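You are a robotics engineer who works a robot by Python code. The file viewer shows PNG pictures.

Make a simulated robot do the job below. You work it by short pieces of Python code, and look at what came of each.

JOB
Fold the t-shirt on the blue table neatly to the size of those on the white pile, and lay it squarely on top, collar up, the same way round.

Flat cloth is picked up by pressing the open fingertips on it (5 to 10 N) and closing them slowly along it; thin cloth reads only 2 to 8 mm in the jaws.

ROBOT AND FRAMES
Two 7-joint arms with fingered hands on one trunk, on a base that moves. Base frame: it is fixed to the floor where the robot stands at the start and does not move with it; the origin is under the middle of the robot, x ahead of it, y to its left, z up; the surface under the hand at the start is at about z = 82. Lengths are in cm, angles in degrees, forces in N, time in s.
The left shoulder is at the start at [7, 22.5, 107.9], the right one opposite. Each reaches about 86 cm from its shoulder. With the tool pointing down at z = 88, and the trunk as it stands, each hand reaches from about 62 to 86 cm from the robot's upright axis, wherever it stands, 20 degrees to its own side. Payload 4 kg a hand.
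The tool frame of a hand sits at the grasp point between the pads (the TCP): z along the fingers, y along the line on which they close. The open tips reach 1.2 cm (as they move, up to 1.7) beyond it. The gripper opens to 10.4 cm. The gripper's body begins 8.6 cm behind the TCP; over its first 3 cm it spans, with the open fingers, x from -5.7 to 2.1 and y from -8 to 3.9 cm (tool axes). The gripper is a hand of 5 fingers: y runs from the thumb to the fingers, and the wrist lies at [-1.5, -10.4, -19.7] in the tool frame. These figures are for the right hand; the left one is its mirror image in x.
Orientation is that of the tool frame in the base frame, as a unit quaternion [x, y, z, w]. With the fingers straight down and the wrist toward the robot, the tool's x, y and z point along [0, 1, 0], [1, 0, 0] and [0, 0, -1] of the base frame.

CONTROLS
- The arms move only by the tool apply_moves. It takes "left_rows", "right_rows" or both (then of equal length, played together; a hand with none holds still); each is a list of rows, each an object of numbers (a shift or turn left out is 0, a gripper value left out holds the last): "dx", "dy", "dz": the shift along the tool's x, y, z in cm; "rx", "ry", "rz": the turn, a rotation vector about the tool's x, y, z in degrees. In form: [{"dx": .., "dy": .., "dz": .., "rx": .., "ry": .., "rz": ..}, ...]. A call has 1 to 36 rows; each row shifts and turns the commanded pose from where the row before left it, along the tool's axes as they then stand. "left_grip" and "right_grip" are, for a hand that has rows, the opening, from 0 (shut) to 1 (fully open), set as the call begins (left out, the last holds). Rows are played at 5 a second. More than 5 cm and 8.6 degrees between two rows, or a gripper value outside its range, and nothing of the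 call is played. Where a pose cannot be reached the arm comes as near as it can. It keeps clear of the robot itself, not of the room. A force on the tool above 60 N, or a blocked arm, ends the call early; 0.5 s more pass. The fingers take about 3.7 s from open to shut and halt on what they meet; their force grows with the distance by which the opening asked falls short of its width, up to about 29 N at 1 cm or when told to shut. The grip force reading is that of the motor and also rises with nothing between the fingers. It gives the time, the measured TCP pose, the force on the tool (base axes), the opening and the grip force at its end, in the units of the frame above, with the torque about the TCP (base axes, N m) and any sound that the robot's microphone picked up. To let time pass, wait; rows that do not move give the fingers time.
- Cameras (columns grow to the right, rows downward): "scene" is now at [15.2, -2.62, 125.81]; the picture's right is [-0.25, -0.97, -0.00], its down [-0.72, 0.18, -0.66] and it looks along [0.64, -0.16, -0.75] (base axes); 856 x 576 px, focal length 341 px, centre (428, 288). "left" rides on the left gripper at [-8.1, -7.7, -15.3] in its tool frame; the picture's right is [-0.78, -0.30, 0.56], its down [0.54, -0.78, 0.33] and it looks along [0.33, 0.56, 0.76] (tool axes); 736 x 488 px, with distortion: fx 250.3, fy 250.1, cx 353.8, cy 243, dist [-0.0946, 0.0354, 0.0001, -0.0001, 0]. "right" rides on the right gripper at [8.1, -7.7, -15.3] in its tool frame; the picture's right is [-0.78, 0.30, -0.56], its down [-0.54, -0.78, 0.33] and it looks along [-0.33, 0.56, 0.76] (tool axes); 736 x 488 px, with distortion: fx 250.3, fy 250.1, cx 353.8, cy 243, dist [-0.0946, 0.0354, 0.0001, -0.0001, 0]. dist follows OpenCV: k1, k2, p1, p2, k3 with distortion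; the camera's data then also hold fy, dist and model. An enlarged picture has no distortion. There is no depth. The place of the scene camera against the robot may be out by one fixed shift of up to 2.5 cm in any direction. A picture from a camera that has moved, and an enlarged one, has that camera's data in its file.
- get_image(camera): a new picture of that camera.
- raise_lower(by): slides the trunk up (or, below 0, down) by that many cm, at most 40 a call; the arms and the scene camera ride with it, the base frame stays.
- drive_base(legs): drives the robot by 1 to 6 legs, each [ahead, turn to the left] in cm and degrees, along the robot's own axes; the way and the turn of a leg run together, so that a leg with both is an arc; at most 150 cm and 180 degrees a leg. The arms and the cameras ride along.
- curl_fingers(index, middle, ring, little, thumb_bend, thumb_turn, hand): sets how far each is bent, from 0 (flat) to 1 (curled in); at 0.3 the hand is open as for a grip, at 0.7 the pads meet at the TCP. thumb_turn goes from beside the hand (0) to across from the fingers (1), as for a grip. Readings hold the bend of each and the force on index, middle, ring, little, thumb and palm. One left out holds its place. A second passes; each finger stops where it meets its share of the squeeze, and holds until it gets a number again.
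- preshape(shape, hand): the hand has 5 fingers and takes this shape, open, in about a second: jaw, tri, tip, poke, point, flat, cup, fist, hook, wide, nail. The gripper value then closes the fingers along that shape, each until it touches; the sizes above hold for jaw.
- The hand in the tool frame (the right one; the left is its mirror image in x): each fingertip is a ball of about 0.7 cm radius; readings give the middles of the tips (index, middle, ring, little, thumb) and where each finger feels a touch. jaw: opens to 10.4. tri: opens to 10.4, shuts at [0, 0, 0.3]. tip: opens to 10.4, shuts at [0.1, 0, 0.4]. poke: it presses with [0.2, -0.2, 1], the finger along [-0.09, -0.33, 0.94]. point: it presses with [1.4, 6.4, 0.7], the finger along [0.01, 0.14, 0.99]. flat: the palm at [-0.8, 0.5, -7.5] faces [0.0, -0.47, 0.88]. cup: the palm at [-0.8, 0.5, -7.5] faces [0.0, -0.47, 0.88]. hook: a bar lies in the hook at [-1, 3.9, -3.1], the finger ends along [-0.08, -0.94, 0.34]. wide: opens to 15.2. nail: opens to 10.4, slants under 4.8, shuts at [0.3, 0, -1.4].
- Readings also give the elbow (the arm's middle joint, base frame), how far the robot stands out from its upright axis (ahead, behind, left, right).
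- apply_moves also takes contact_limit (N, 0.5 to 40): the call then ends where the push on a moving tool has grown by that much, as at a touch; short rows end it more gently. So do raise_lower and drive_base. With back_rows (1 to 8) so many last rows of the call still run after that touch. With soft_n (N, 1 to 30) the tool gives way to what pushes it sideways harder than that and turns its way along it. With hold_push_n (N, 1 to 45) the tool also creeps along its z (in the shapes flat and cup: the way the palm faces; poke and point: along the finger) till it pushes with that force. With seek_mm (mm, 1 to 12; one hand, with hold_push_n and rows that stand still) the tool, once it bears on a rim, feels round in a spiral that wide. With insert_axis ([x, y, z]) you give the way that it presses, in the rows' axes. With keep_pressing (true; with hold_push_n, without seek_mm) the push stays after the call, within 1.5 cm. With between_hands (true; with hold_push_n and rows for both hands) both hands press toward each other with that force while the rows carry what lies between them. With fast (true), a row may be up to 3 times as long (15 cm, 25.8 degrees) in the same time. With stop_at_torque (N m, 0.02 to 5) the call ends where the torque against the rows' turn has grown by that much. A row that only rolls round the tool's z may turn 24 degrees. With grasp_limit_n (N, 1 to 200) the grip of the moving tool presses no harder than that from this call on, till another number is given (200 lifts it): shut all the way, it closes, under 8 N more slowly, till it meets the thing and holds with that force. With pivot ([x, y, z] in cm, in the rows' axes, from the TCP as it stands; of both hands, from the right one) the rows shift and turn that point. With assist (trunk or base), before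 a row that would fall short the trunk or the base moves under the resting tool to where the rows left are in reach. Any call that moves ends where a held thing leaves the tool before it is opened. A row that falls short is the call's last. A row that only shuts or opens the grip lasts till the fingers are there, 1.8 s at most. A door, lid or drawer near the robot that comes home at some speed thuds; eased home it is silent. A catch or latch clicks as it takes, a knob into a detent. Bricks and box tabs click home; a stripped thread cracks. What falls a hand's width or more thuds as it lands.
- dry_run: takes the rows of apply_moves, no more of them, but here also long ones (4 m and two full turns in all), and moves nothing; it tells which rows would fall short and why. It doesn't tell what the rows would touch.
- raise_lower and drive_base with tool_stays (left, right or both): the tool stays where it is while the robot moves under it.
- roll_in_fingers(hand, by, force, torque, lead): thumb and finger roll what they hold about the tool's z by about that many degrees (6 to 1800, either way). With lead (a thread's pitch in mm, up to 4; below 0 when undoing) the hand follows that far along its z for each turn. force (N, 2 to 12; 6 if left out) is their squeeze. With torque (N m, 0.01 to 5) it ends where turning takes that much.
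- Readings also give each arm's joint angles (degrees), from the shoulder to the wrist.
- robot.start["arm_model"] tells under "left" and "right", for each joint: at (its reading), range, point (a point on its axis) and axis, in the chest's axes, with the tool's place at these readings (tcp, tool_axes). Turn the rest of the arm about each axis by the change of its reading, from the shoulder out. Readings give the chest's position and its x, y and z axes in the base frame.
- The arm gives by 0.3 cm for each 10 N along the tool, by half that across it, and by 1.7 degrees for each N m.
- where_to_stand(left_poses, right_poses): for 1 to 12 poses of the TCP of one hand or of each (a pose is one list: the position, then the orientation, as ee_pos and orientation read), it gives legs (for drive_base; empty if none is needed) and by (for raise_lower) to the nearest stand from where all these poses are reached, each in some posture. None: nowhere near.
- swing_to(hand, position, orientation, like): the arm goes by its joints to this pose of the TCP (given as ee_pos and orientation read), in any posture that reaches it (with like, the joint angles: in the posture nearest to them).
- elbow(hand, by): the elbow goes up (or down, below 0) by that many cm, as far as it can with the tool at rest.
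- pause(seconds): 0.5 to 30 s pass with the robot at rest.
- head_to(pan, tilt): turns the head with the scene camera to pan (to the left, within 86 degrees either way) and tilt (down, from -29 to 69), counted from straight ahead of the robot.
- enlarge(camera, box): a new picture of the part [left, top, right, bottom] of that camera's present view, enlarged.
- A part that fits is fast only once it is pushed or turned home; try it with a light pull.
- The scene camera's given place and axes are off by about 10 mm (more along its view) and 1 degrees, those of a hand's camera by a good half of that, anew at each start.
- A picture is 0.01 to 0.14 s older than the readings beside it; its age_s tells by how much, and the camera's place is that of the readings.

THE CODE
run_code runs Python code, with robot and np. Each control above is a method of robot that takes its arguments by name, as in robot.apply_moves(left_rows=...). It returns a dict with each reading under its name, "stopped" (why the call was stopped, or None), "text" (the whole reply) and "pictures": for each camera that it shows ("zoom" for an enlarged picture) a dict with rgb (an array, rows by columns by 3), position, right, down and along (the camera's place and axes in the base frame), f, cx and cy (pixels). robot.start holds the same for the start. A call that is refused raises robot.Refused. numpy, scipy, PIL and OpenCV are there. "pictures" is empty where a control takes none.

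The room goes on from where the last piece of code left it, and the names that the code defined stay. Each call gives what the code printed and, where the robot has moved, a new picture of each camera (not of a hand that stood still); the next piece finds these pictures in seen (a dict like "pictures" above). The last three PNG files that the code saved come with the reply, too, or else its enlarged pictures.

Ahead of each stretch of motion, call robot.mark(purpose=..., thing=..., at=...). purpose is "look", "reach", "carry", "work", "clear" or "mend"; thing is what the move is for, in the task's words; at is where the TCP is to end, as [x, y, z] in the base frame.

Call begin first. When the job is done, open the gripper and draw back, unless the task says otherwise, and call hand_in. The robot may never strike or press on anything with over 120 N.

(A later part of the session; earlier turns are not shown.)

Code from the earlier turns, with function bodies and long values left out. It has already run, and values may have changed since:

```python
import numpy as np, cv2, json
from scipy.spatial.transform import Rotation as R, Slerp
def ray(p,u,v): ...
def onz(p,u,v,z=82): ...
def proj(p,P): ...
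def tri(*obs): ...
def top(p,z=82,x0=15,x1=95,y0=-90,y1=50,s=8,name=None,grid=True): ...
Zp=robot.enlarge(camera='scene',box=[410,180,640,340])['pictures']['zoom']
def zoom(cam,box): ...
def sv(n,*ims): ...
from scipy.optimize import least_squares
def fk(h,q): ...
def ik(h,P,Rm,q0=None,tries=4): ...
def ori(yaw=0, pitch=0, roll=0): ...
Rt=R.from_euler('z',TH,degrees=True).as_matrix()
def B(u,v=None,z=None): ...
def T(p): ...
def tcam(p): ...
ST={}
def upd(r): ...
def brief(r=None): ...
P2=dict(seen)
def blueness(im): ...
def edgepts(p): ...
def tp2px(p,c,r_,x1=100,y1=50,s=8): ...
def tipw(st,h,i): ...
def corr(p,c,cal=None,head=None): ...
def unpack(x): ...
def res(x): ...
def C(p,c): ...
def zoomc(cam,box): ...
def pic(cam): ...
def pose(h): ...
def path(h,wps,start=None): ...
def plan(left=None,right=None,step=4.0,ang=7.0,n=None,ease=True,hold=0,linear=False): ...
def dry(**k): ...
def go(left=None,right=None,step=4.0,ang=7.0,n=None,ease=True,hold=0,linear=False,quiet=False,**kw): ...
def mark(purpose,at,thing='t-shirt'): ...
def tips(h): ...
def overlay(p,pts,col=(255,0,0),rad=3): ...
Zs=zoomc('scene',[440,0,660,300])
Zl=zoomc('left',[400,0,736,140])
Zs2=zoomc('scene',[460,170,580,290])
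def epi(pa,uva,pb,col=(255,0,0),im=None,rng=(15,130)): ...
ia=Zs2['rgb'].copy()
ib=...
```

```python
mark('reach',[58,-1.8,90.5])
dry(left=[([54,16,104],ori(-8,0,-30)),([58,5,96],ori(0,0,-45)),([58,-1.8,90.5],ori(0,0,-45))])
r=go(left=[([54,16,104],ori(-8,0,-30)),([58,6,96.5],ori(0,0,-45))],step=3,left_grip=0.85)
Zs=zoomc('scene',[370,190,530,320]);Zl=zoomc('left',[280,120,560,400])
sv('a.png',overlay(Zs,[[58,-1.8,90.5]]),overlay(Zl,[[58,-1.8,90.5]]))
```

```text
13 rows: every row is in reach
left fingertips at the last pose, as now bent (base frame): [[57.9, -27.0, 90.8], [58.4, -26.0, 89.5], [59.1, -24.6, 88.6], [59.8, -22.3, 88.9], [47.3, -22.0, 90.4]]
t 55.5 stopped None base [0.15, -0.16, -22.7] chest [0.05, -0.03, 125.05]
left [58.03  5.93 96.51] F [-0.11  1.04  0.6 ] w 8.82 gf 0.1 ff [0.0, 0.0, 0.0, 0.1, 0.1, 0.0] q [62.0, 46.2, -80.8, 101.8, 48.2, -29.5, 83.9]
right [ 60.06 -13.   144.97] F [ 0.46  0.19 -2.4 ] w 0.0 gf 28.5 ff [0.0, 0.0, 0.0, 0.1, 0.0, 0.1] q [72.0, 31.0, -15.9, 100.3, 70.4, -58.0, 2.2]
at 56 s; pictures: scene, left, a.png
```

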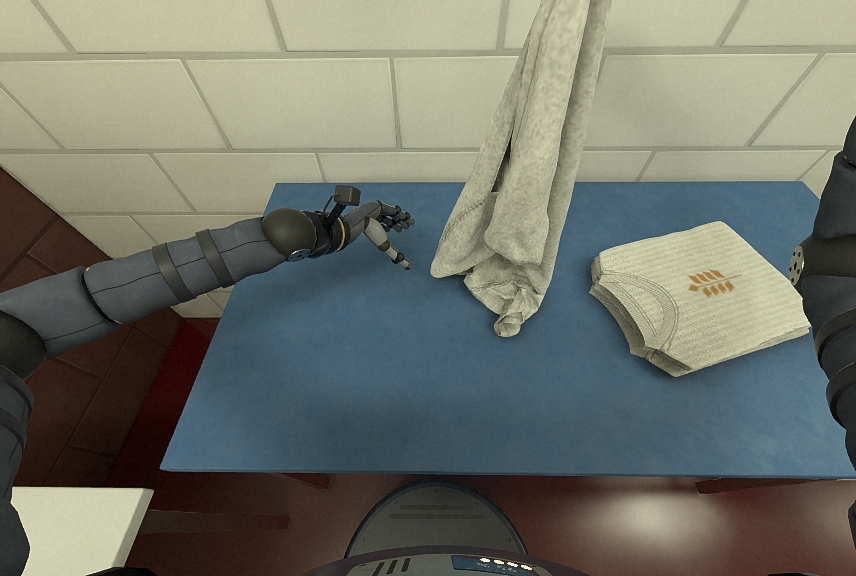

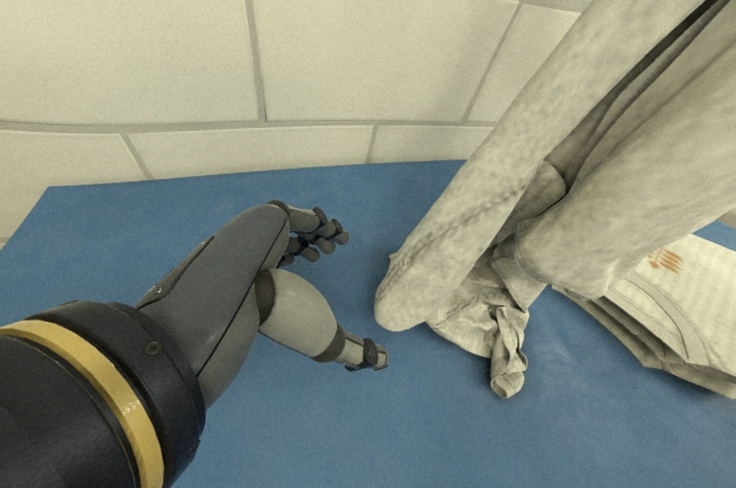

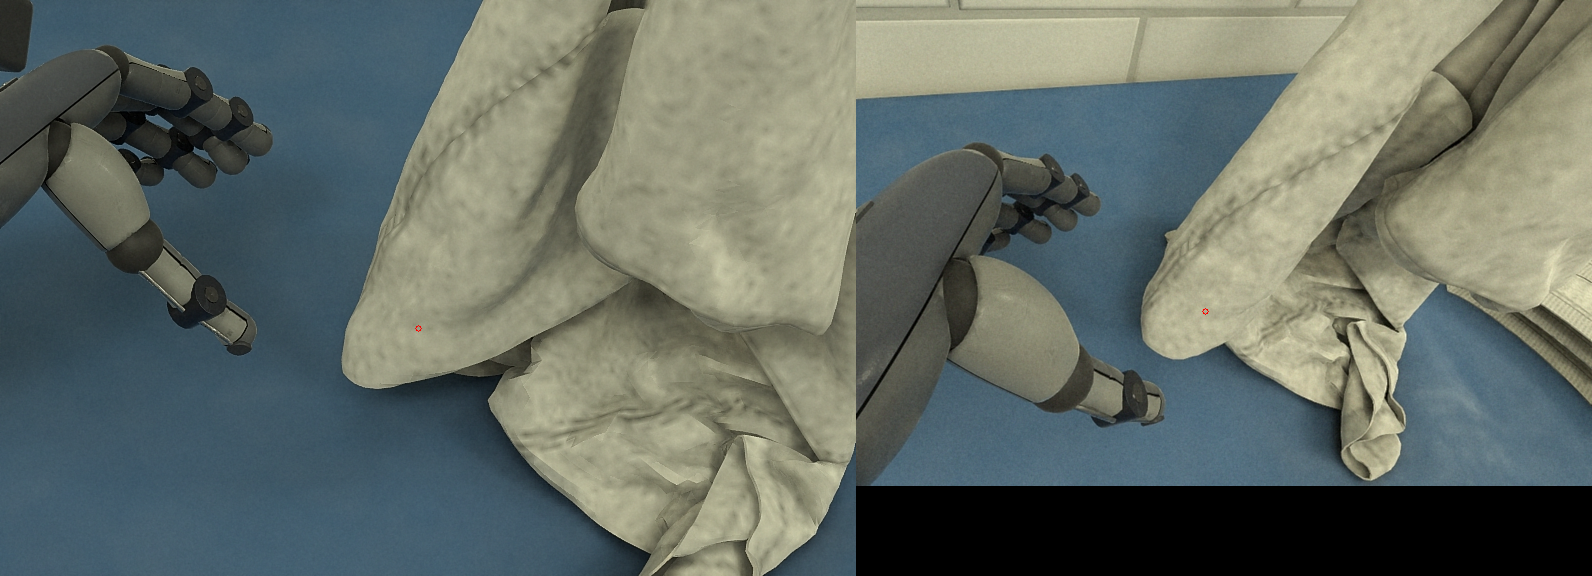

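```python
r=go(left=[[59.2,-1.8,90.3]],step=2,quiet=True)
sv('a.png',zoomc('scene',[370,190,530,320]),zoomc('left',[240,150,500,400]))
r=upd(robot.apply_moves(left_rows=[{'dx':0}]*8,left_grip=0.0));brief(r);print(r['left_fingertips'])
sv('b.png',zoomc('scene',[370,190,530,320]),zoomc('left',[240,150,500,400]))
```

```text
t 62.4 stopped None base [0.15, -0.16, -22.7] chest [0.04, -0.03, 125.0]
left [59.19 -1.79 90.37] F [1.33 1.21 0.2 ] w 0.0 gf 28.9 ff [0.0, 0.0, 0.0, 0.1, 0.1, 0.0] q [55.0, 31.5, -79.3, 90.4, 34.8, -29.8, 89.9]
right [ 60.04 -13.01 144.97] F [ 0.24  0.21 -2.3 ] w 0.0 gf 28.3 ff [0.0, 0.1, 0.1, 0.0, 0.0, 0.0] q [72.1, 31.0, -15.9, 100.3, 70.4, -58.0, 2.2]
[[-0.71, 0.37, 0.46], [1.01, 0.15, 0.39], [2.7, -0.1, 0.17], [4.19, 3.79, -1.19], [-0.09, -0.99, 0.35]]
at 62 s; pictures: scene, left, a.png, b.png
```

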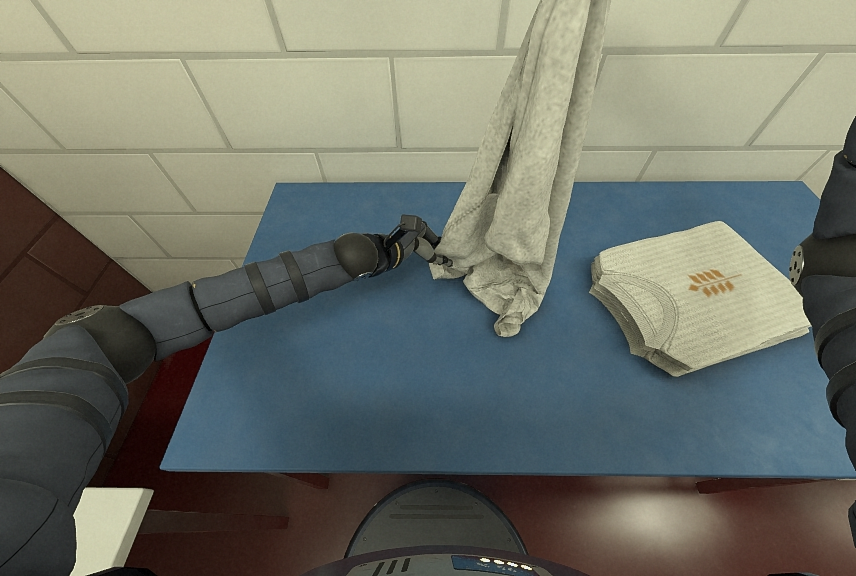

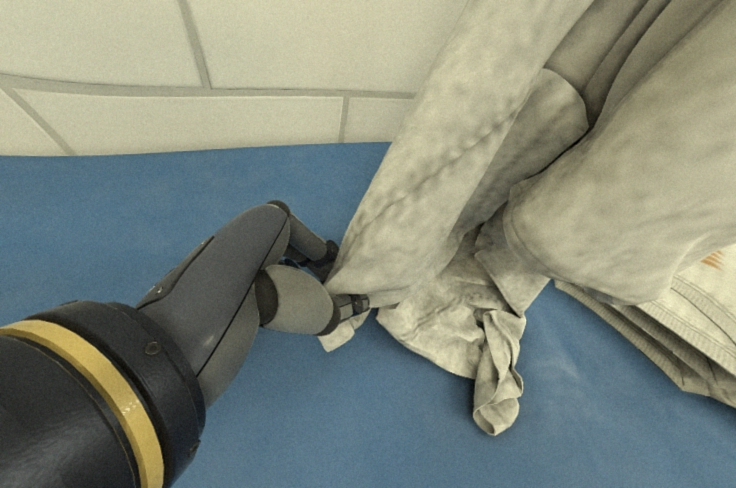

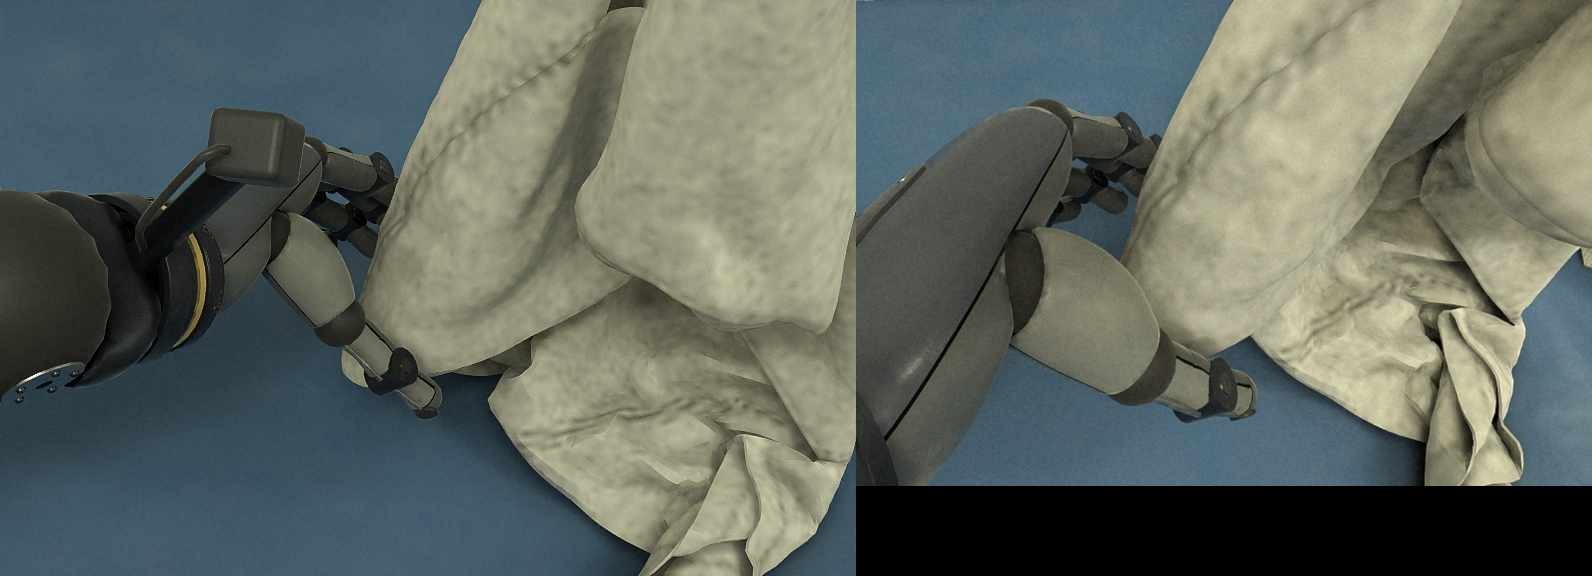

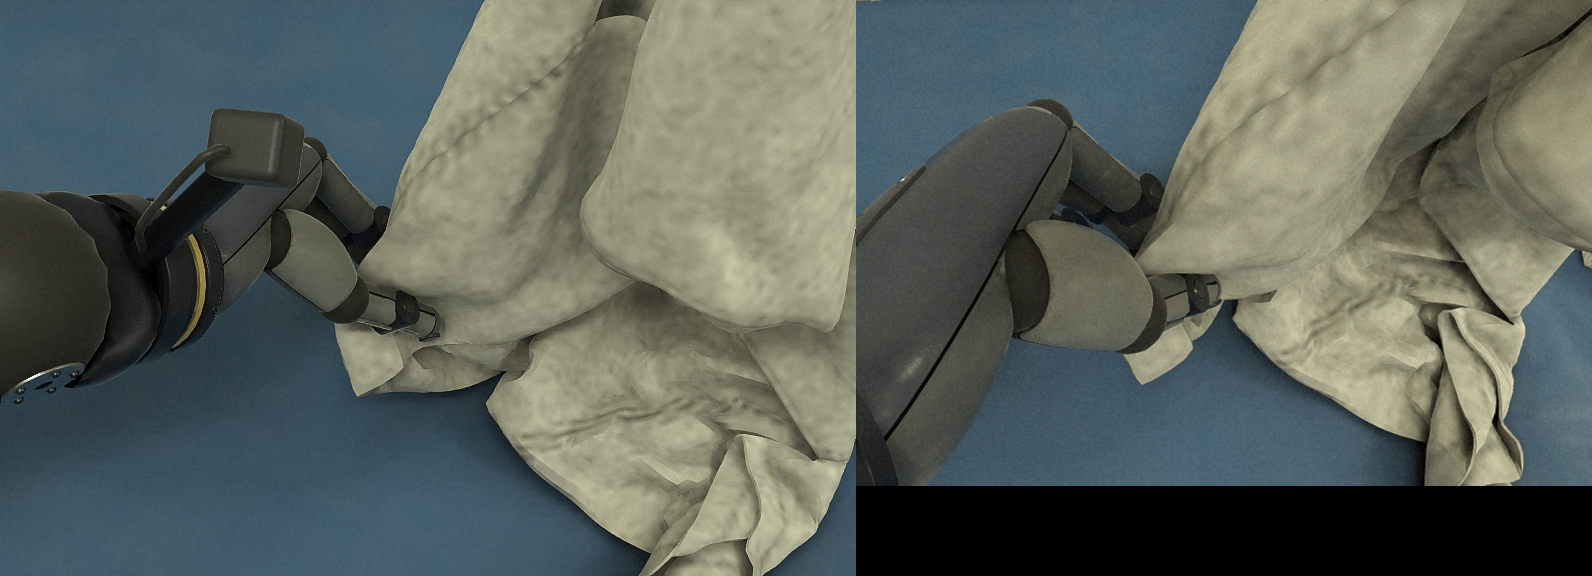

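```python
L=[([57,10,99],ori(0,5,-45)),([54,24,118],ori(-10,25,-35)),([50,30,146],ori(-25,55,-15))]
Rr=[([58,-15,145],ori(42,60,0)),([54,-19,146],ori(35,60,0)),([50,-22,147],ori(30,60,0))]
p=plan(left=L,right=Rr,step=3)
print([round(np.linalg.norm(np.array(a[0])-b[0]),1) for a,b in zip(L,Rr)])
dry(left=L,right=Rr,step=3)
```

```text
[np.float64(52.4), np.float64(51.3), np.float64(52.0)]
25 rows: every row is in reach
left fingertips at the last pose, as now bent (base frame): [[57.5, 7.5, 146.1], [58.9, 8.5, 145.7], [60.1, 9.7, 145.4], [62.5, 9.8, 149.1], [57.5, 8.5, 144.9]]
right fingertips at the last pose, as now bent (base frame): [[38.1, -38.9, 147.1], [38.1, -40.7, 146.8], [37.9, -42.4, 146.9], [37.1, -44.0, 147.8], [37.6, -39.6, 146.3]]
at 62 s; pictures: scene
```

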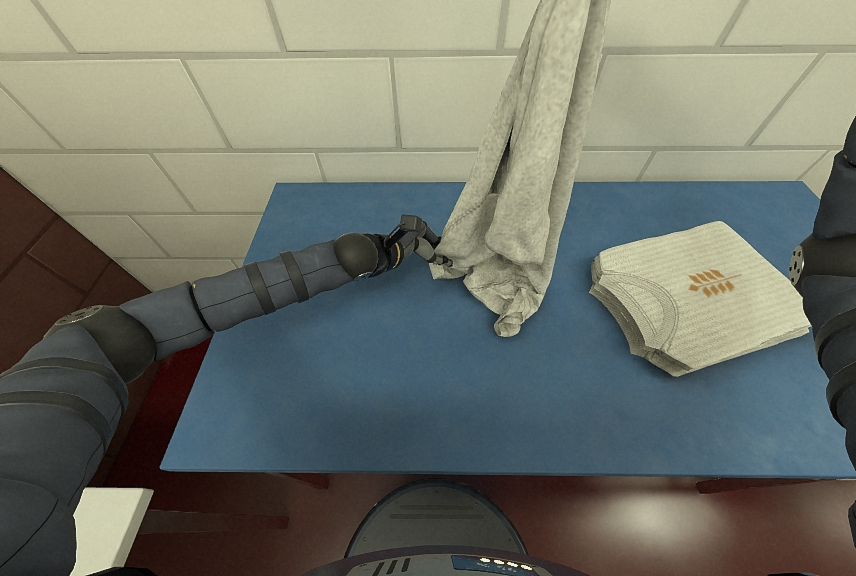

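```python
mark('work',[50,30,146])
r=go(left=L,right=Rr,step=3)
upd(robot.head_to(pan=0,tilt=35));None
```

```text
t 67.8 stopped None base [0.15, -0.16, -22.7] chest [0.04, 0.0, 125.1]
left [ 50.06  30.12 145.88] F [ 1.8  -1.96 -3.  ] w 0.0 gf 28.5 ff [0.1, 0.0, 0.0, 0.1, 0.0, 0.1] q [104.4, 82.5, -61.3, 105.9, 118.6, -38.0, -0.4]
right [ 50.   -21.99 147.04] F [ 2.33  1.42 -2.4 ] w 0.0 gf 28.6 ff [0.0, 0.1, 0.0, 0.0, 0.1, 0.0] q [69.9, 47.0, -5.2, 120.2, 65.9, -69.7, 22.1]
at 70 s; pictures: scene, right, left
```

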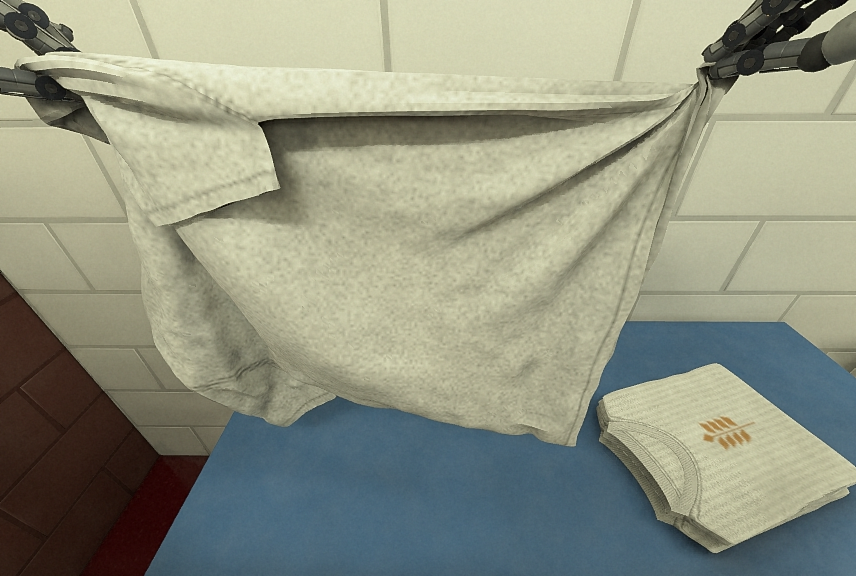

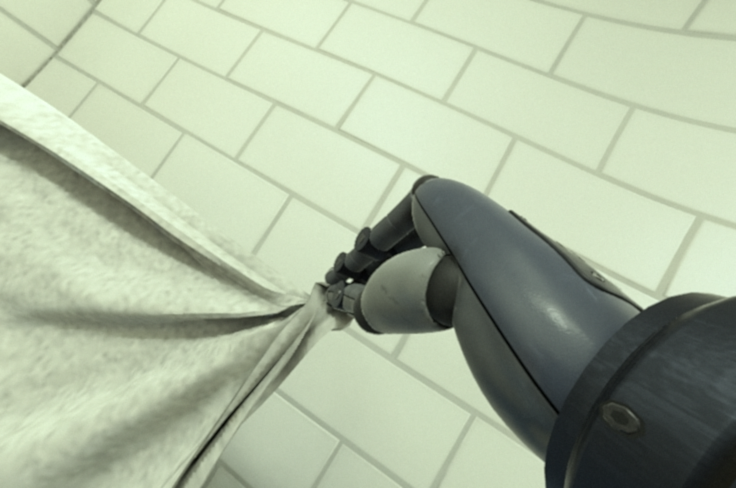

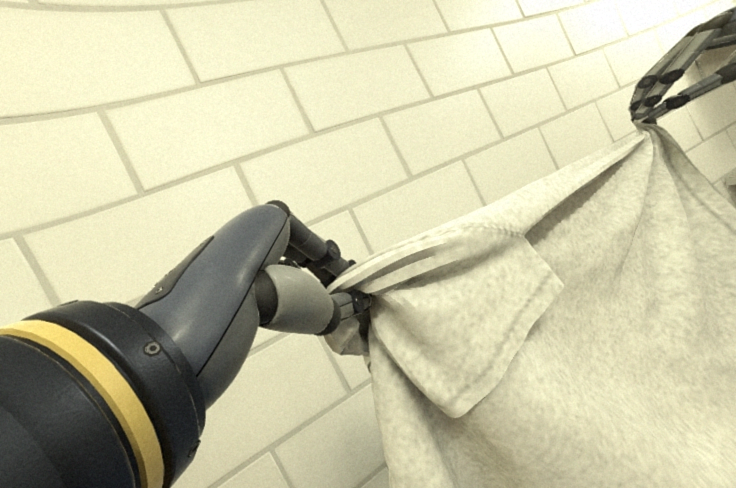

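```python
S=C(seen['scene'],'scene');Lc=C(seen['left'],'left')
def onu(p,a,b,u=50):
    o,d=ray(p,a,b);return o+d*(u-o[0])/d[0]
for n,uv in dict(C=(576,446),armpit2=(275,362),sh2=(192,390),sl2=(285,426),armpit1=(258,123),cuff1a=(279,189),cuff1b=(155,225)).items(): print(n,onu(S,*uv))
print(tri((S,279,189),(Lc,565,281)),tri((S,155,225),(Lc,455,418)),tri((S,258,123),(Lc,524,235)))
Zp2=zoomc('scene',[580,345,856,565]);Zp1=tcam(corr(Zp,'scene',head=0))
sv('a.png',zoomc('scene',[0,20,360,440]));sv('b.png',Zp2)
top(tcam(corr(P2['right'],'right')),86.6,x0=30,x1=80,y0=-85,y1=-25,s=14,name='c.png')
```

```text
C [ 50.   -22.93  92.73]
armpit2 [ 50.    22.61 112.82]
sh2 [ 50.    36.55 106.74]
sl2 [50.   25.03 97.8 ]
armpit1 [ 50.    16.08 142.49]
cuff1a [ 50.    15.78 136.75]
cuff1b [ 50.    29.51 133.05]
(array([ 45.95,  13.87, 138.23]), [0.06, 0.06]) (array([ 47.94,  27.75, 133.9 ]), [0.1, 0.1]) (array([ 47.16,  14.7 , 143.11]), [0.14, 0.14])
at 74 s; pictures: a.png, b.png, c.png
```

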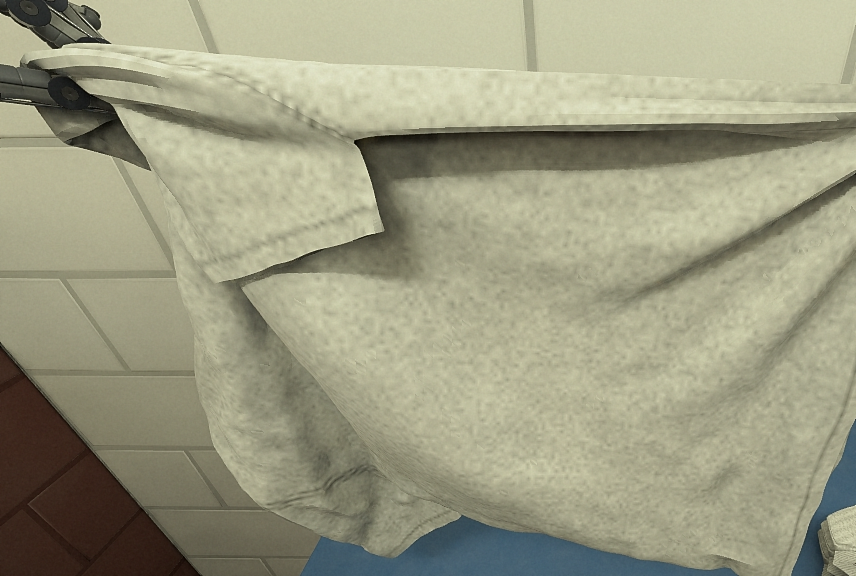

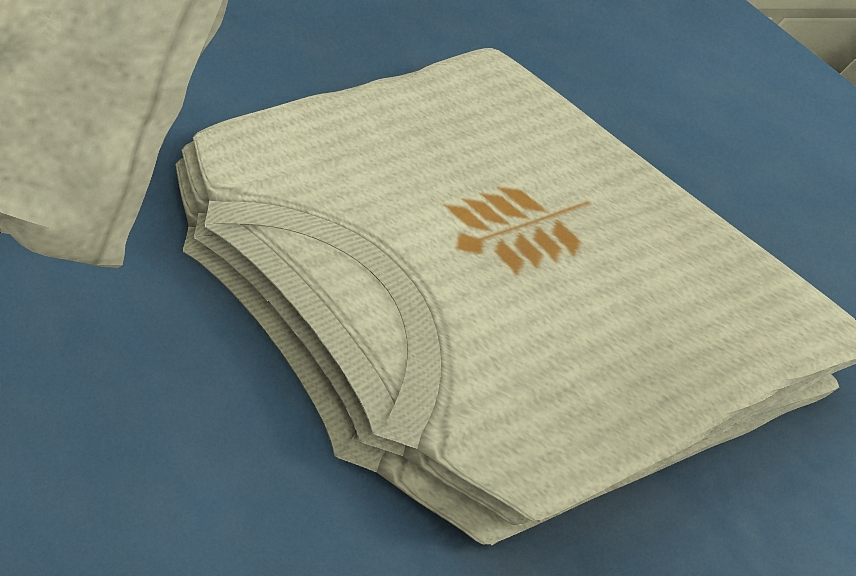

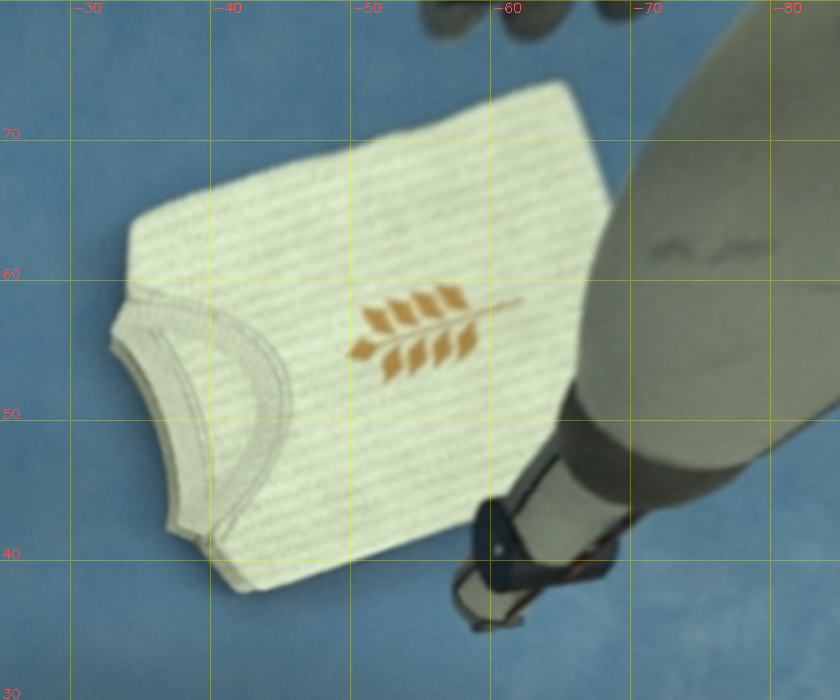

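```python
R2=tcam(corr(P2['right'],'right'))
def fromtop(p,c,r_,z,x1,y1,s): return proj(p,[x1-r_/s,y1-c/s,z])[0]
g=lambda c,r_: fromtop(R2,c,r_,86.6,80,-25,14)
print('far shoulder',tri((Zp1,99,250),(Zp2,195,137),(R2,*g(132,222))))
print('near shoulder',tri((Zp1,553,465),(Zp2,535,521),(R2,*g(252,590))))
print('far fold corner',tri((Zp1,385,52),(Zp2,493,48),(R2,*g(565,82))))
print('collar far',tri((Zp1,138,346),(Zp2,205,226),(R2,*g(112,345))))
print('collar near',tri((Zp1,382,467),(Zp2,372,433),(R2,*g(178,528))))
S2c=tcam(corr(P2['scene'],'scene'))
print('near fold corner',tri((Zp1,762,182),(S2c,829,319)),onz(Zp1,762,182,86.5),onz(S2c,829,319,86.5))
print('bottom shirt',tri((Zp1,521,528),(Zp2,493,544)),tri((Zp1,742,246),(Zp2,838,388)),tri((Zp1,355,525),(Zp2,334,455)))
```

```text
far shoulder (array([ 63.71, -34.57,  87.25]), [0.25, 0.2, 0.13])
near shoulder (array([ 37.7 , -43.  ,  87.65]), [0.42, 0.33, 0.17])
far fold corner (array([ 73.96, -65.45,  86.63]), [0.39, 0.2, 0.2])
collar far (array([ 56.24, -32.77,  86.04]), [0.23, 0.59, 0.63])
collar near (array([ 42.7 , -37.67,  85.84]), [0.14, 0.42, 0.29])
near fold corner (array([ 47.38, -72.11,  87.53]), [0.02, 0.02]) [ 48.18 -73.83  86.5 ] [ 47.99 -73.44  86.5 ]
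bottom shirt (array([ 39.45, -45.8 ,  79.39]), [0.09, 0.09]) (array([ 47.62, -73.17,  82.21]), [0.19, 0.19]) (array([ 44.42, -38.65,  79.13]), [0.11, 0.11])
at 74 s; pictures: none, as the robot has not moved
```

```python
PILE=dict(fs=np.array([63.9,-34.3]),ns=np.array([37.8,-43.]),ff=np.array([74,-65.5]),nf=np.array([48,-73.4]),z=86.7)
mark('work',[10,31,118])
t0=ST['clock'];r=upd(robot.drive_base(legs=[[-26,0]]));brief(r)
L=[([13,31,140],ori(-25,50,-15)),([11,31.5,118],ori(-20,35,-20))]
Rr=[([13,-22.5,140],ori(30,52,0)),([11,-23,118],ori(30,35,0))]
dry(left=L,right=Rr,step=3);None
```

```text
t 76.8 stopped None base [-24.0, 10.3, -22.5] chest [-24.68, 10.24, 125.11]
left [ 23.2   30.22 145.97] F [ 1.96 -2.86 -2.2 ] w 0.0 gf 29.1 ff [0.0, 0.1, 0.0, 0.1, 0.0, 0.0] q [104.4, 82.6, -61.3, 105.9, 118.6, -37.8, -0.4]
right [ 23.33 -21.93 147.09] F [ 1.11  0.47 -1.6 ] w 0.0 gf 29.1 ff [0.0, 0.0, 0.1, 0.0, 0.0, 0.0] q [69.9, 46.9, -5.2, 120.1, 65.9, -69.7, 22.0]
14 rows: right hand would fall short: row 9, 10, 11, 12, 13, 14 (row 9: joint 4 at its end (1 is at the shoulder); short by 2.8 cm and 2.0 degrees; the last pose is in reach with the trunk moved by -15.0 cm; with assist the robot looks for a place from which the rows are in reach)
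left fingertips at the last pose, as now bent (base frame): [[22.3, 23.8, 118.1], [23.3, 25.0, 117.4], [24.5, 26.2, 117.1], [27.8, 25.7, 119.9], [21.8, 24.9, 117.2]]
right fingertips at the last pose, as now bent (base frame): [[1.8, -24.7, 117.8], [1.8, -26.6, 117.6], [1.6, -28.2, 117.8], [1.2, -29.8, 119.2], [1.0, -25.4, 117.3]]
at 77 s; pictures: scene, right, left
```

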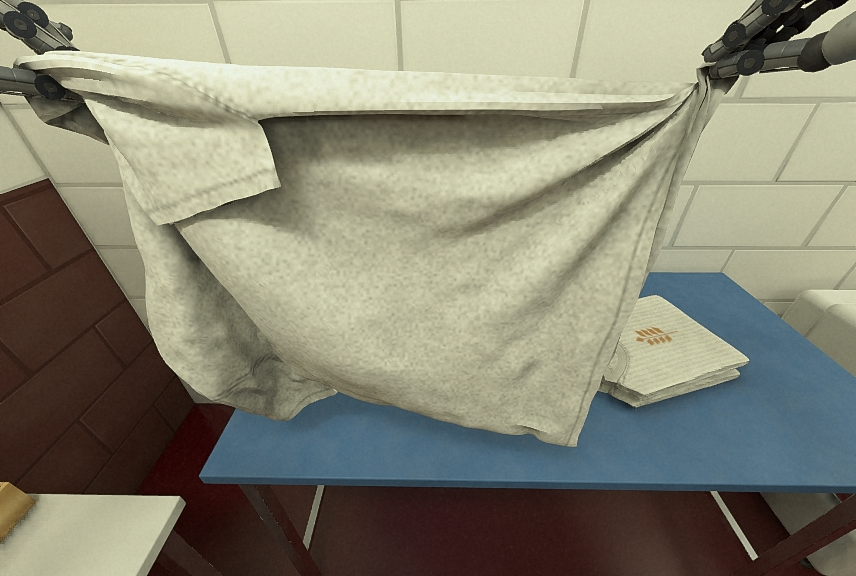

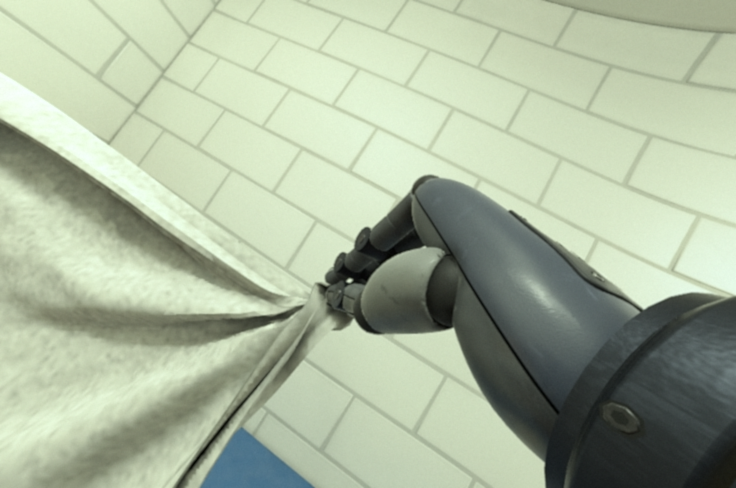

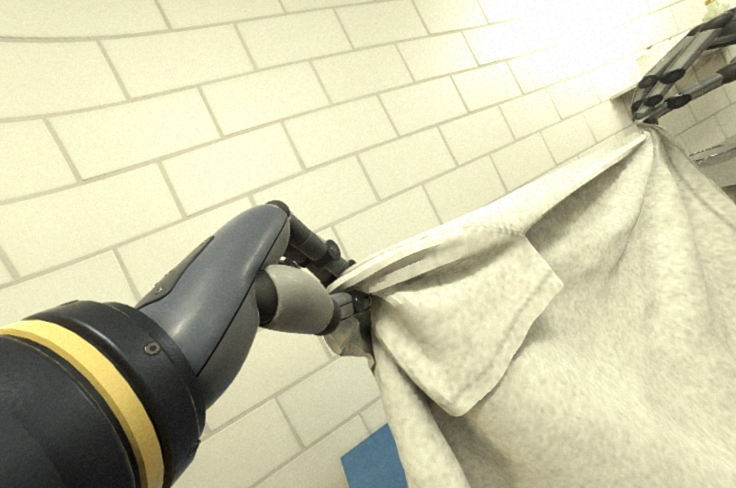

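```python
L=[([16,31,136],ori(-25,50,-15)),([14,31.3,118],ori(-22,35,-20)),([17,31.3,104],ori(-20,30,-20)),([30,31.3,97],ori(-15,30,-20)),([45,31.3,95],ori(-12,30,-20))]
Rr=[([16,-23,136],ori(42,50,0)),([14,-23,118],ori(50,32,0)),([17,-23,104],ori(48,28,0)),([30,-23,97],ori(40,28,0)),([45,-23,95],ori(32,30,0))]
dry(left=L,right=Rr,step=3);None
```

```text
28 rows: every row is in reach
left fingertips at the last pose, as now bent (base frame): [[53.7, 10.4, 95.0], [54.5, 11.8, 94.4], [55.5, 13.2, 94.1], [59.0, 13.0, 96.6], [52.9, 11.5, 94.2]]
right fingertips at the last pose, as now bent (base frame): [[33.0, -37.9, 94.6], [33.0, -39.8, 94.5], [32.9, -41.4, 94.7], [32.7, -43.0, 96.1], [32.2, -38.7, 94.2]]
at 82 s; pictures: scene
```

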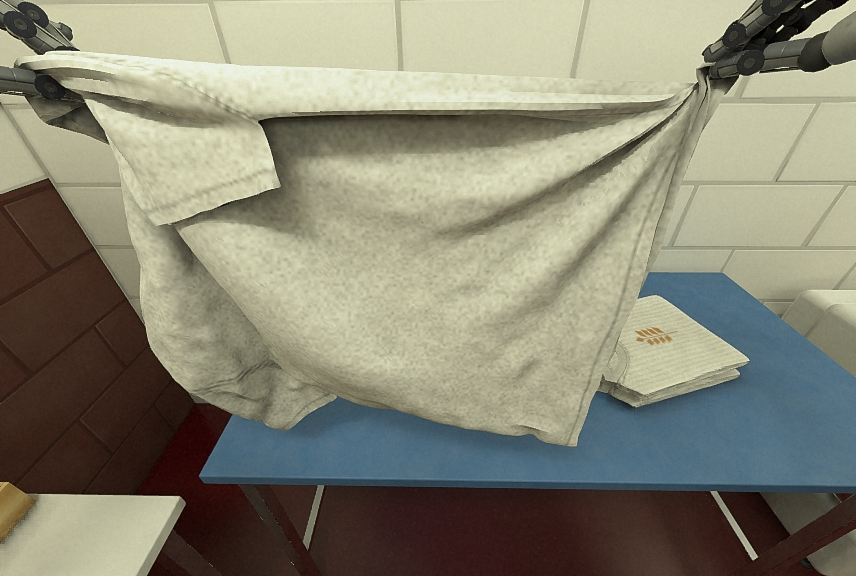

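```python
S3=C(seen['scene'],'scene')
print(tri((S3,181,497),(S2c,153,490)))
print(onz(S3,8,483,90),onz(S3,33,505,84))
mark('work',[45,31.3,95])
r=go(left=L[:3],right=Rr[:3],step=3)
upd(robot.head_to(pan=0,tilt=50));print(T(ST['left_elbow']))
```

```text
(array([19.49, 46.7 , 80.52]), [0.58, 0.58])
[17.38 70.59 90.  ] [16.56 69.76 84.  ]
t 85.7 stopped None base [-24.0, 10.3, -22.5] chest [-24.56, 10.19, 125.09]
left [ 17.1   31.27 103.88] F [-0.09 -2.1  -0.9 ] w 0.0 gf 29.4 ff [0.0, 0.0, 0.0, 0.0, 0.0, 0.1] q [101.9, 102.8, -122.0, 123.5, 144.1, -14.1, -53.9]
right [ 17.1  -23.02 103.94] F [ 0.97  1.82 -1.6 ] w 0.0 gf 29.1 ff [0.0, 0.0, 0.0, 0.1, 0.0, 0.0] q [-1.5, 30.2, 20.1, 129.8, 77.6, -76.5, -29.6]
[-25.34  54.87 122.9 ]
at 87 s; pictures: scene, right, left
```

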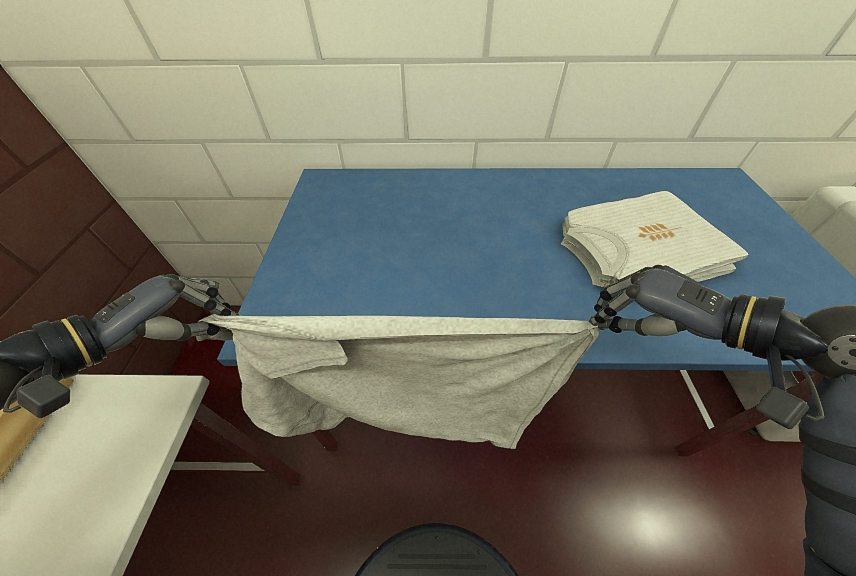

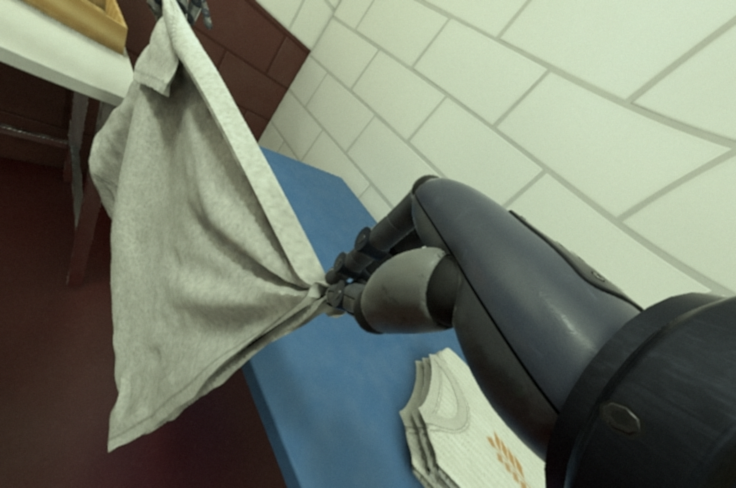

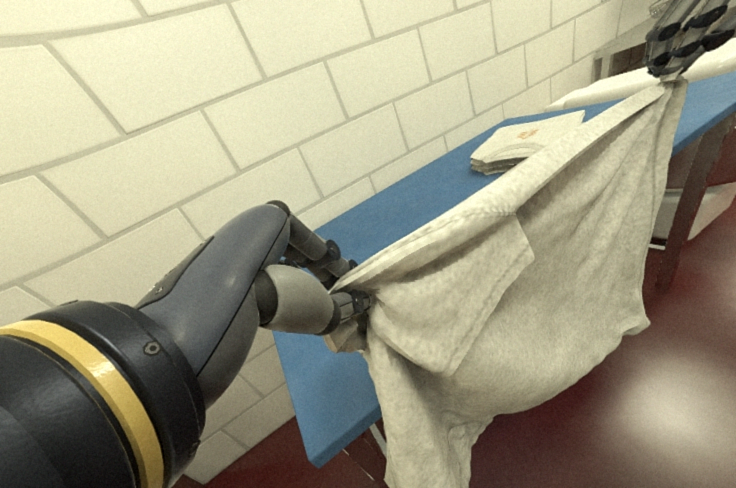

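```python
mark('work',[66,31.3,93])
r=go(left=[([28,31.3,96],ori(-15,30,-20)),([41,31.3,93],ori(-12,30,-20))],right=[([28,-23,96],ori(40,28,0)),([41,-23,93],ori(32,30,0))],step=2.5,quiet=True)
r=upd(robot.drive_base(legs=[[25,0]]));brief(r)
```

```text
t 90.9 stopped None base [-1.13, 0.39, -22.1] chest [-1.18, 0.6, 125.09]
left [ 45.72  31.7  100.66] F [ 1.35 -2.69 -0.5 ] w 0.0 gf 28.9 ff [0.0, 0.0, 0.0, 0.0, 0.0, 0.1] q [122.9, 95.6, -147.9, 117.1, 164.9, -9.3, -74.7]
right [ 46.19 -22.61 100.46] F [ 1.51  1.83 -0.4 ] w 0.0 gf 28.6 ff [0.1, 0.1, 0.0, 0.0, 0.1, 0.0] q [0.3, 27.8, 14.6, 123.1, 71.5, -71.7, -33.0]
at 91 s; pictures: scene, right, left
```

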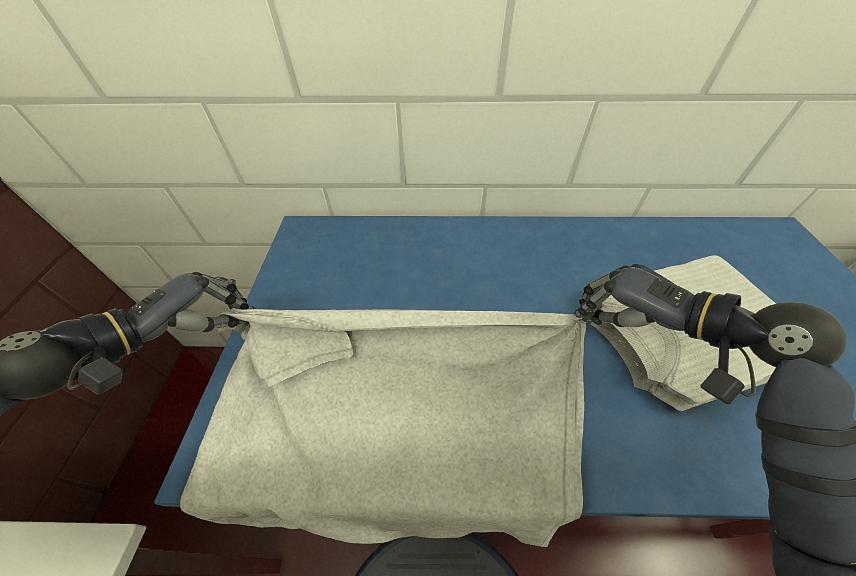

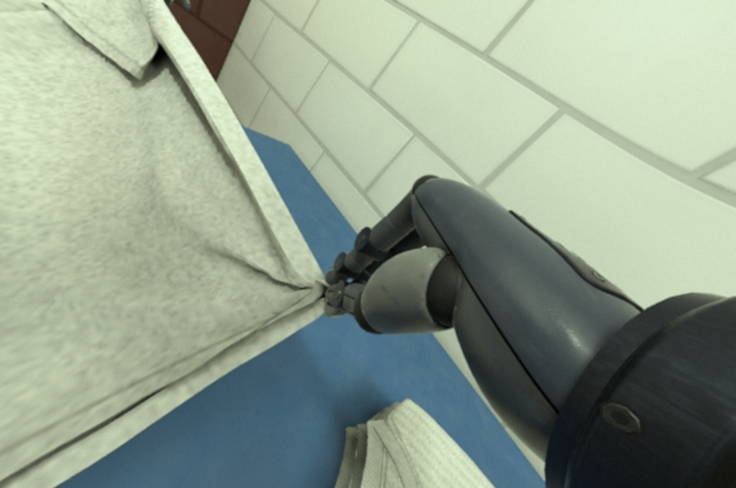

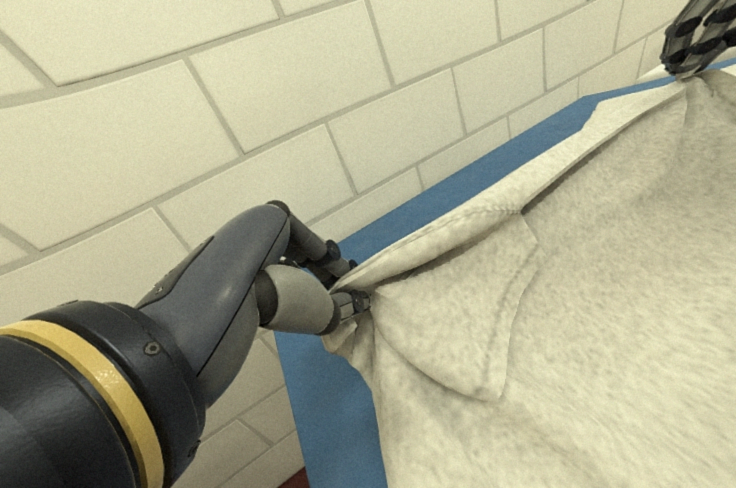

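```python
print(T(ST['left_elbow']),T(ST['right_elbow']))
def ang(h):
    return pose(h)[1]
print(ang('left'))
L=[([60,31.5,93],ori(-15,30,-20)),([74,31.5,90],ori(-12,30,-20))];Rr=[([60,-23,93],ori(38,28,0)),([74,-23,90],ori(30,30,0))]
dry(left=L,right=Rr,step=2.5)
def tochest(P,Rm):
    c=T(ST['chest position']);A=Rt.T@np.array(ST['chest axes']).T
    return A.T@(np.array(P)-c),A.T@Rm
P_,R_=tochest(*pose('left'))
for q0 in ([20,30,-20,120,60,-50,40],[50,60,-70,120,70,-30,30],ST['left_joint angles']):
    e,q=ik('left',P_,R_,q0,tries=1);print(round(e,2),q,fk('left',q)[2][3])
```

```text
[  4.29  55.61 122.5 ] [  8.2 -38.1  96.1]
[[ 0.46  0.82  0.34]
 [ 0.84 -0.27 -0.47]
 [-0.3   0.5  -0.81]]
15 rows: left hand would fall short: row 1, 2, 3, 4, 5, 6, 7, 8, 9, 10, 11, 12, 13, 14 (row 1: joint 3, 5 at its end (1 is at the shoulder); short by 0.9 cm and 0.0 degrees; another posture of the arm reaches the last pose; with assist the robot looks for a place from which the rows are in reach)
left fingertips at the last pose, as now bent (base frame): [[80.4, -0.7, 90.0], [81.2, 0.8, 89.3], [82.2, 2.1, 89.0], [85.8, 1.9, 91.6], [79.7, 0.5, 89.2]]
right fingertips at the last pose, as now bent (base frame): [[59.8, -49.1, 89.7], [59.8, -51.0, 89.6], [59.6, -52.6, 89.8], [59.4, -54.1, 91.2], [59.0, -49.9, 89.3]]
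0.0 [-18.15  52.03  18.07 117.05  92.68 -40.64 -20.24] [  2.63  48.91 -19.43]
0.0 [ 20.8   93.6  -50.88 117.05  32.86  10.55  60.93] [ 7.98 55.55  0.93]
0.23 [ 120.2    95.55 -145.    117.38  162.     -9.21  -71.61] [ 6.05 55.47 -2.46]
at 92 s; pictures: scene
```

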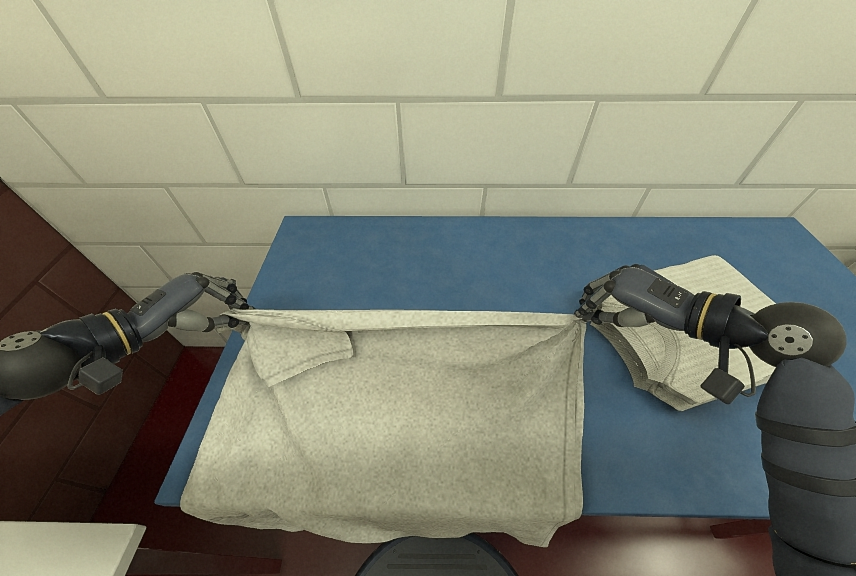

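```python
mark('mend',pose('left')[0])
r=upd(robot.elbow(hand='left',by=-17));brief(r);print(T(ST['left_elbow']),r['text'][-200:])
dry(left=L,right=Rr,step=2.5);None
```

```text
t 92.4 stopped None base [-1.13, 0.39, -22.1] chest [-1.12, 0.58, 125.09]
left [ 45.75  31.68 100.61] F [ 1.57 -2.7  -0.6 ] w 0.0 gf 28.7 ff [0.1, 0.0, 0.1, 0.0, 0.0, 0.1] q [122.8, 95.6, -147.9, 117.1, 165.0, -9.3, -74.9]
right [ 46.24 -22.61 100.43] F [ 1.66  2.   -0.6 ] w 0.0 gf 29.1 ff [0.1, 0.0, 0.0, 0.0, 0.0, 0.0] q [0.3, 27.7, 14.6, 123.1, 71.5, -71.7, -33.0]
[  4.29  55.61 122.5 ] 22.1]
stands out: [53.0, 27.0, 62.0, 45.0]
chest position: [-1.12, 0.58, 125.09]
chest axes: [[0.9259, -0.3777, -0.0001], [0.3777, 0.9259, -0.0001], [0.0001, 0.0001, 1.0]]
head pan, tilt: [-0.1, 49.9]
15 rows: left hand would fall short: row 1, 2, 3, 4, 5, 6, 7, 8, 9, 10, 11, 12, 13, 14 (row 1: joint 3, 5 at its end (1 is at the shoulder); short by 0.9 cm and 0.0 degrees; another posture of the arm reaches the last pose; with assist the robot looks for a place from which the rows are in reach)
left fingertips at the last pose, as now bent (base frame): [[80.4, -0.6, 90.1], [81.2, 0.8, 89.4], [82.2, 2.2, 89.1], [85.8, 2.0, 91.7], [79.7, 0.5, 89.3]]
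right fingertips at the last pose, as now bent (base frame): [[59.8, -49.1, 89.8], [59.8, -50.9, 89.7], [59.6, -52.6, 89.9], [59.3, -54.1, 91.3], [59.0, -49.8, 89.4]]
at 93 s; pictures: scene
```

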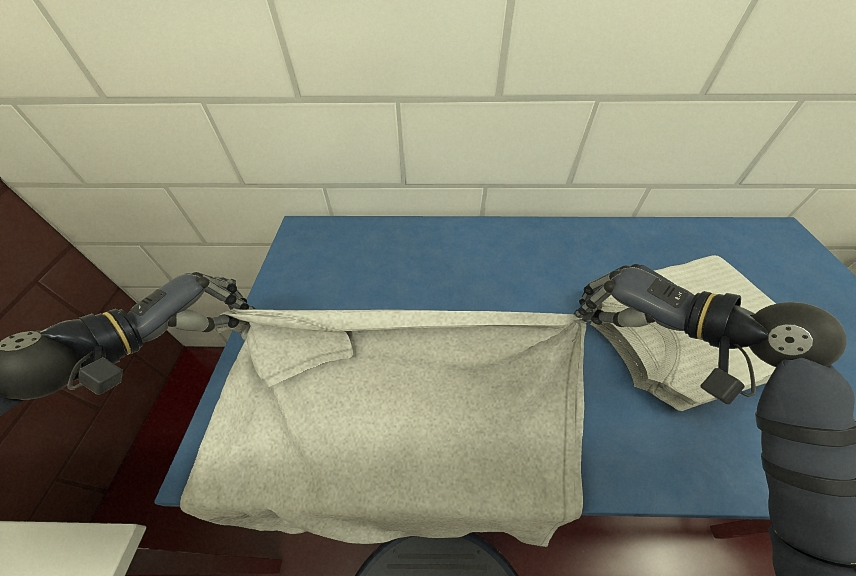

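```python
P_,R_=tochest(*pose('left'))
def selfm(h,q,j,vals):
    q=np.array(q,float);p0,r0,_=fk(h,q);out=[];idx=[i for i in range(7) if i!=j]
    for v in vals:
        def f(x):
            qq=q.copy();qq[idx]=x;qq[j]=v;p,r_,_=fk(h,qq);return np.r_[p-p0,R.from_matrix(r_@r0.T).as_rotvec()*30]
        o=least_squares(f,q[idx]);q[idx]=o.x;q[j]=v;out.append((q.copy(),np.linalg.norm(o.fun),fk(h,q)[2][3]))
    return out
for q,e,el in selfm('left',ST['left_joint angles'],0,np.arange(120,-30,-8)): print(q.round(0),round(e,2),el)
```

```text
[ 120.   95. -145.  117.  168.   -9.  -78.] 0.0 [ 6.21 55.48 -2.36]
[ 112.   94. -138.  117.  176.   -9.  -85.] 0.0 [ 6.46 55.52 -1.83]
[ 104.   94. -131.  117.  182.   -9.  -90.] 0.0 [ 6.66 55.55 -1.44]
[  96.   93. -123.  117.  186.   -9.  -95.] 0.0 [ 6.81 55.56 -1.13]
[  88.   93. -116.  117.  190.   -9.  -98.] 0.0 [ 6.95 55.57 -0.87]
[  80.   93. -108.  117.  193.   -9. -101.] 0.0 [ 7.07 55.57 -0.65]
[  72.   93. -100.  117.  196.   -9. -104.] 0.0 [ 7.17 55.58 -0.44]
[  64.   93.  -92.  117.  199.   -9. -106.] 0.0 [ 7.28 55.58 -0.25]
[  56.   93.  -85.  117.  201.  -10. -109.] 0.0 [ 7.38 55.58 -0.05]
[  48.   93.  -77.  117.  204.  -10. -111.] 0.0 [ 7.49 55.57  0.14]
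[  40.   93.  -69.  117.  207.  -10. -113.] 0.0 [ 7.61 55.57  0.35]
[  32.   93.  -62.  117.  209.  -10. -116.] 0.0 [ 7.74 55.57  0.58]
[  24.   94.  -54.  117.  212.  -11. -119.] 0.0 [ 7.89 55.56  0.85]
[  16.   94.  -47.  117.  216.  -11. -122.] 0.0 [ 8.08 55.54  1.17]
[   8.   95.  -39.  117.  220.  -11. -126.] 0.0 [ 8.33 55.51  1.59]
[   0.   96.  -32.  117.  225.  -12. -130.] 0.0 [ 8.68 55.46  2.16]
[  -8.   97.  -25.  117.  232.  -14. -136.] 0.0 [ 9.24 55.36  3.03]
[ -16.  100.  -20.  117.  241.  -17. -143.] 0.0 [10.23 55.12  4.46]
[ -24.  106.  -16.  117.  251.  -22. -151.] 0.0 [12.21 54.41  6.98]
at 93 s; pictures: none, as the robot has not moved
```

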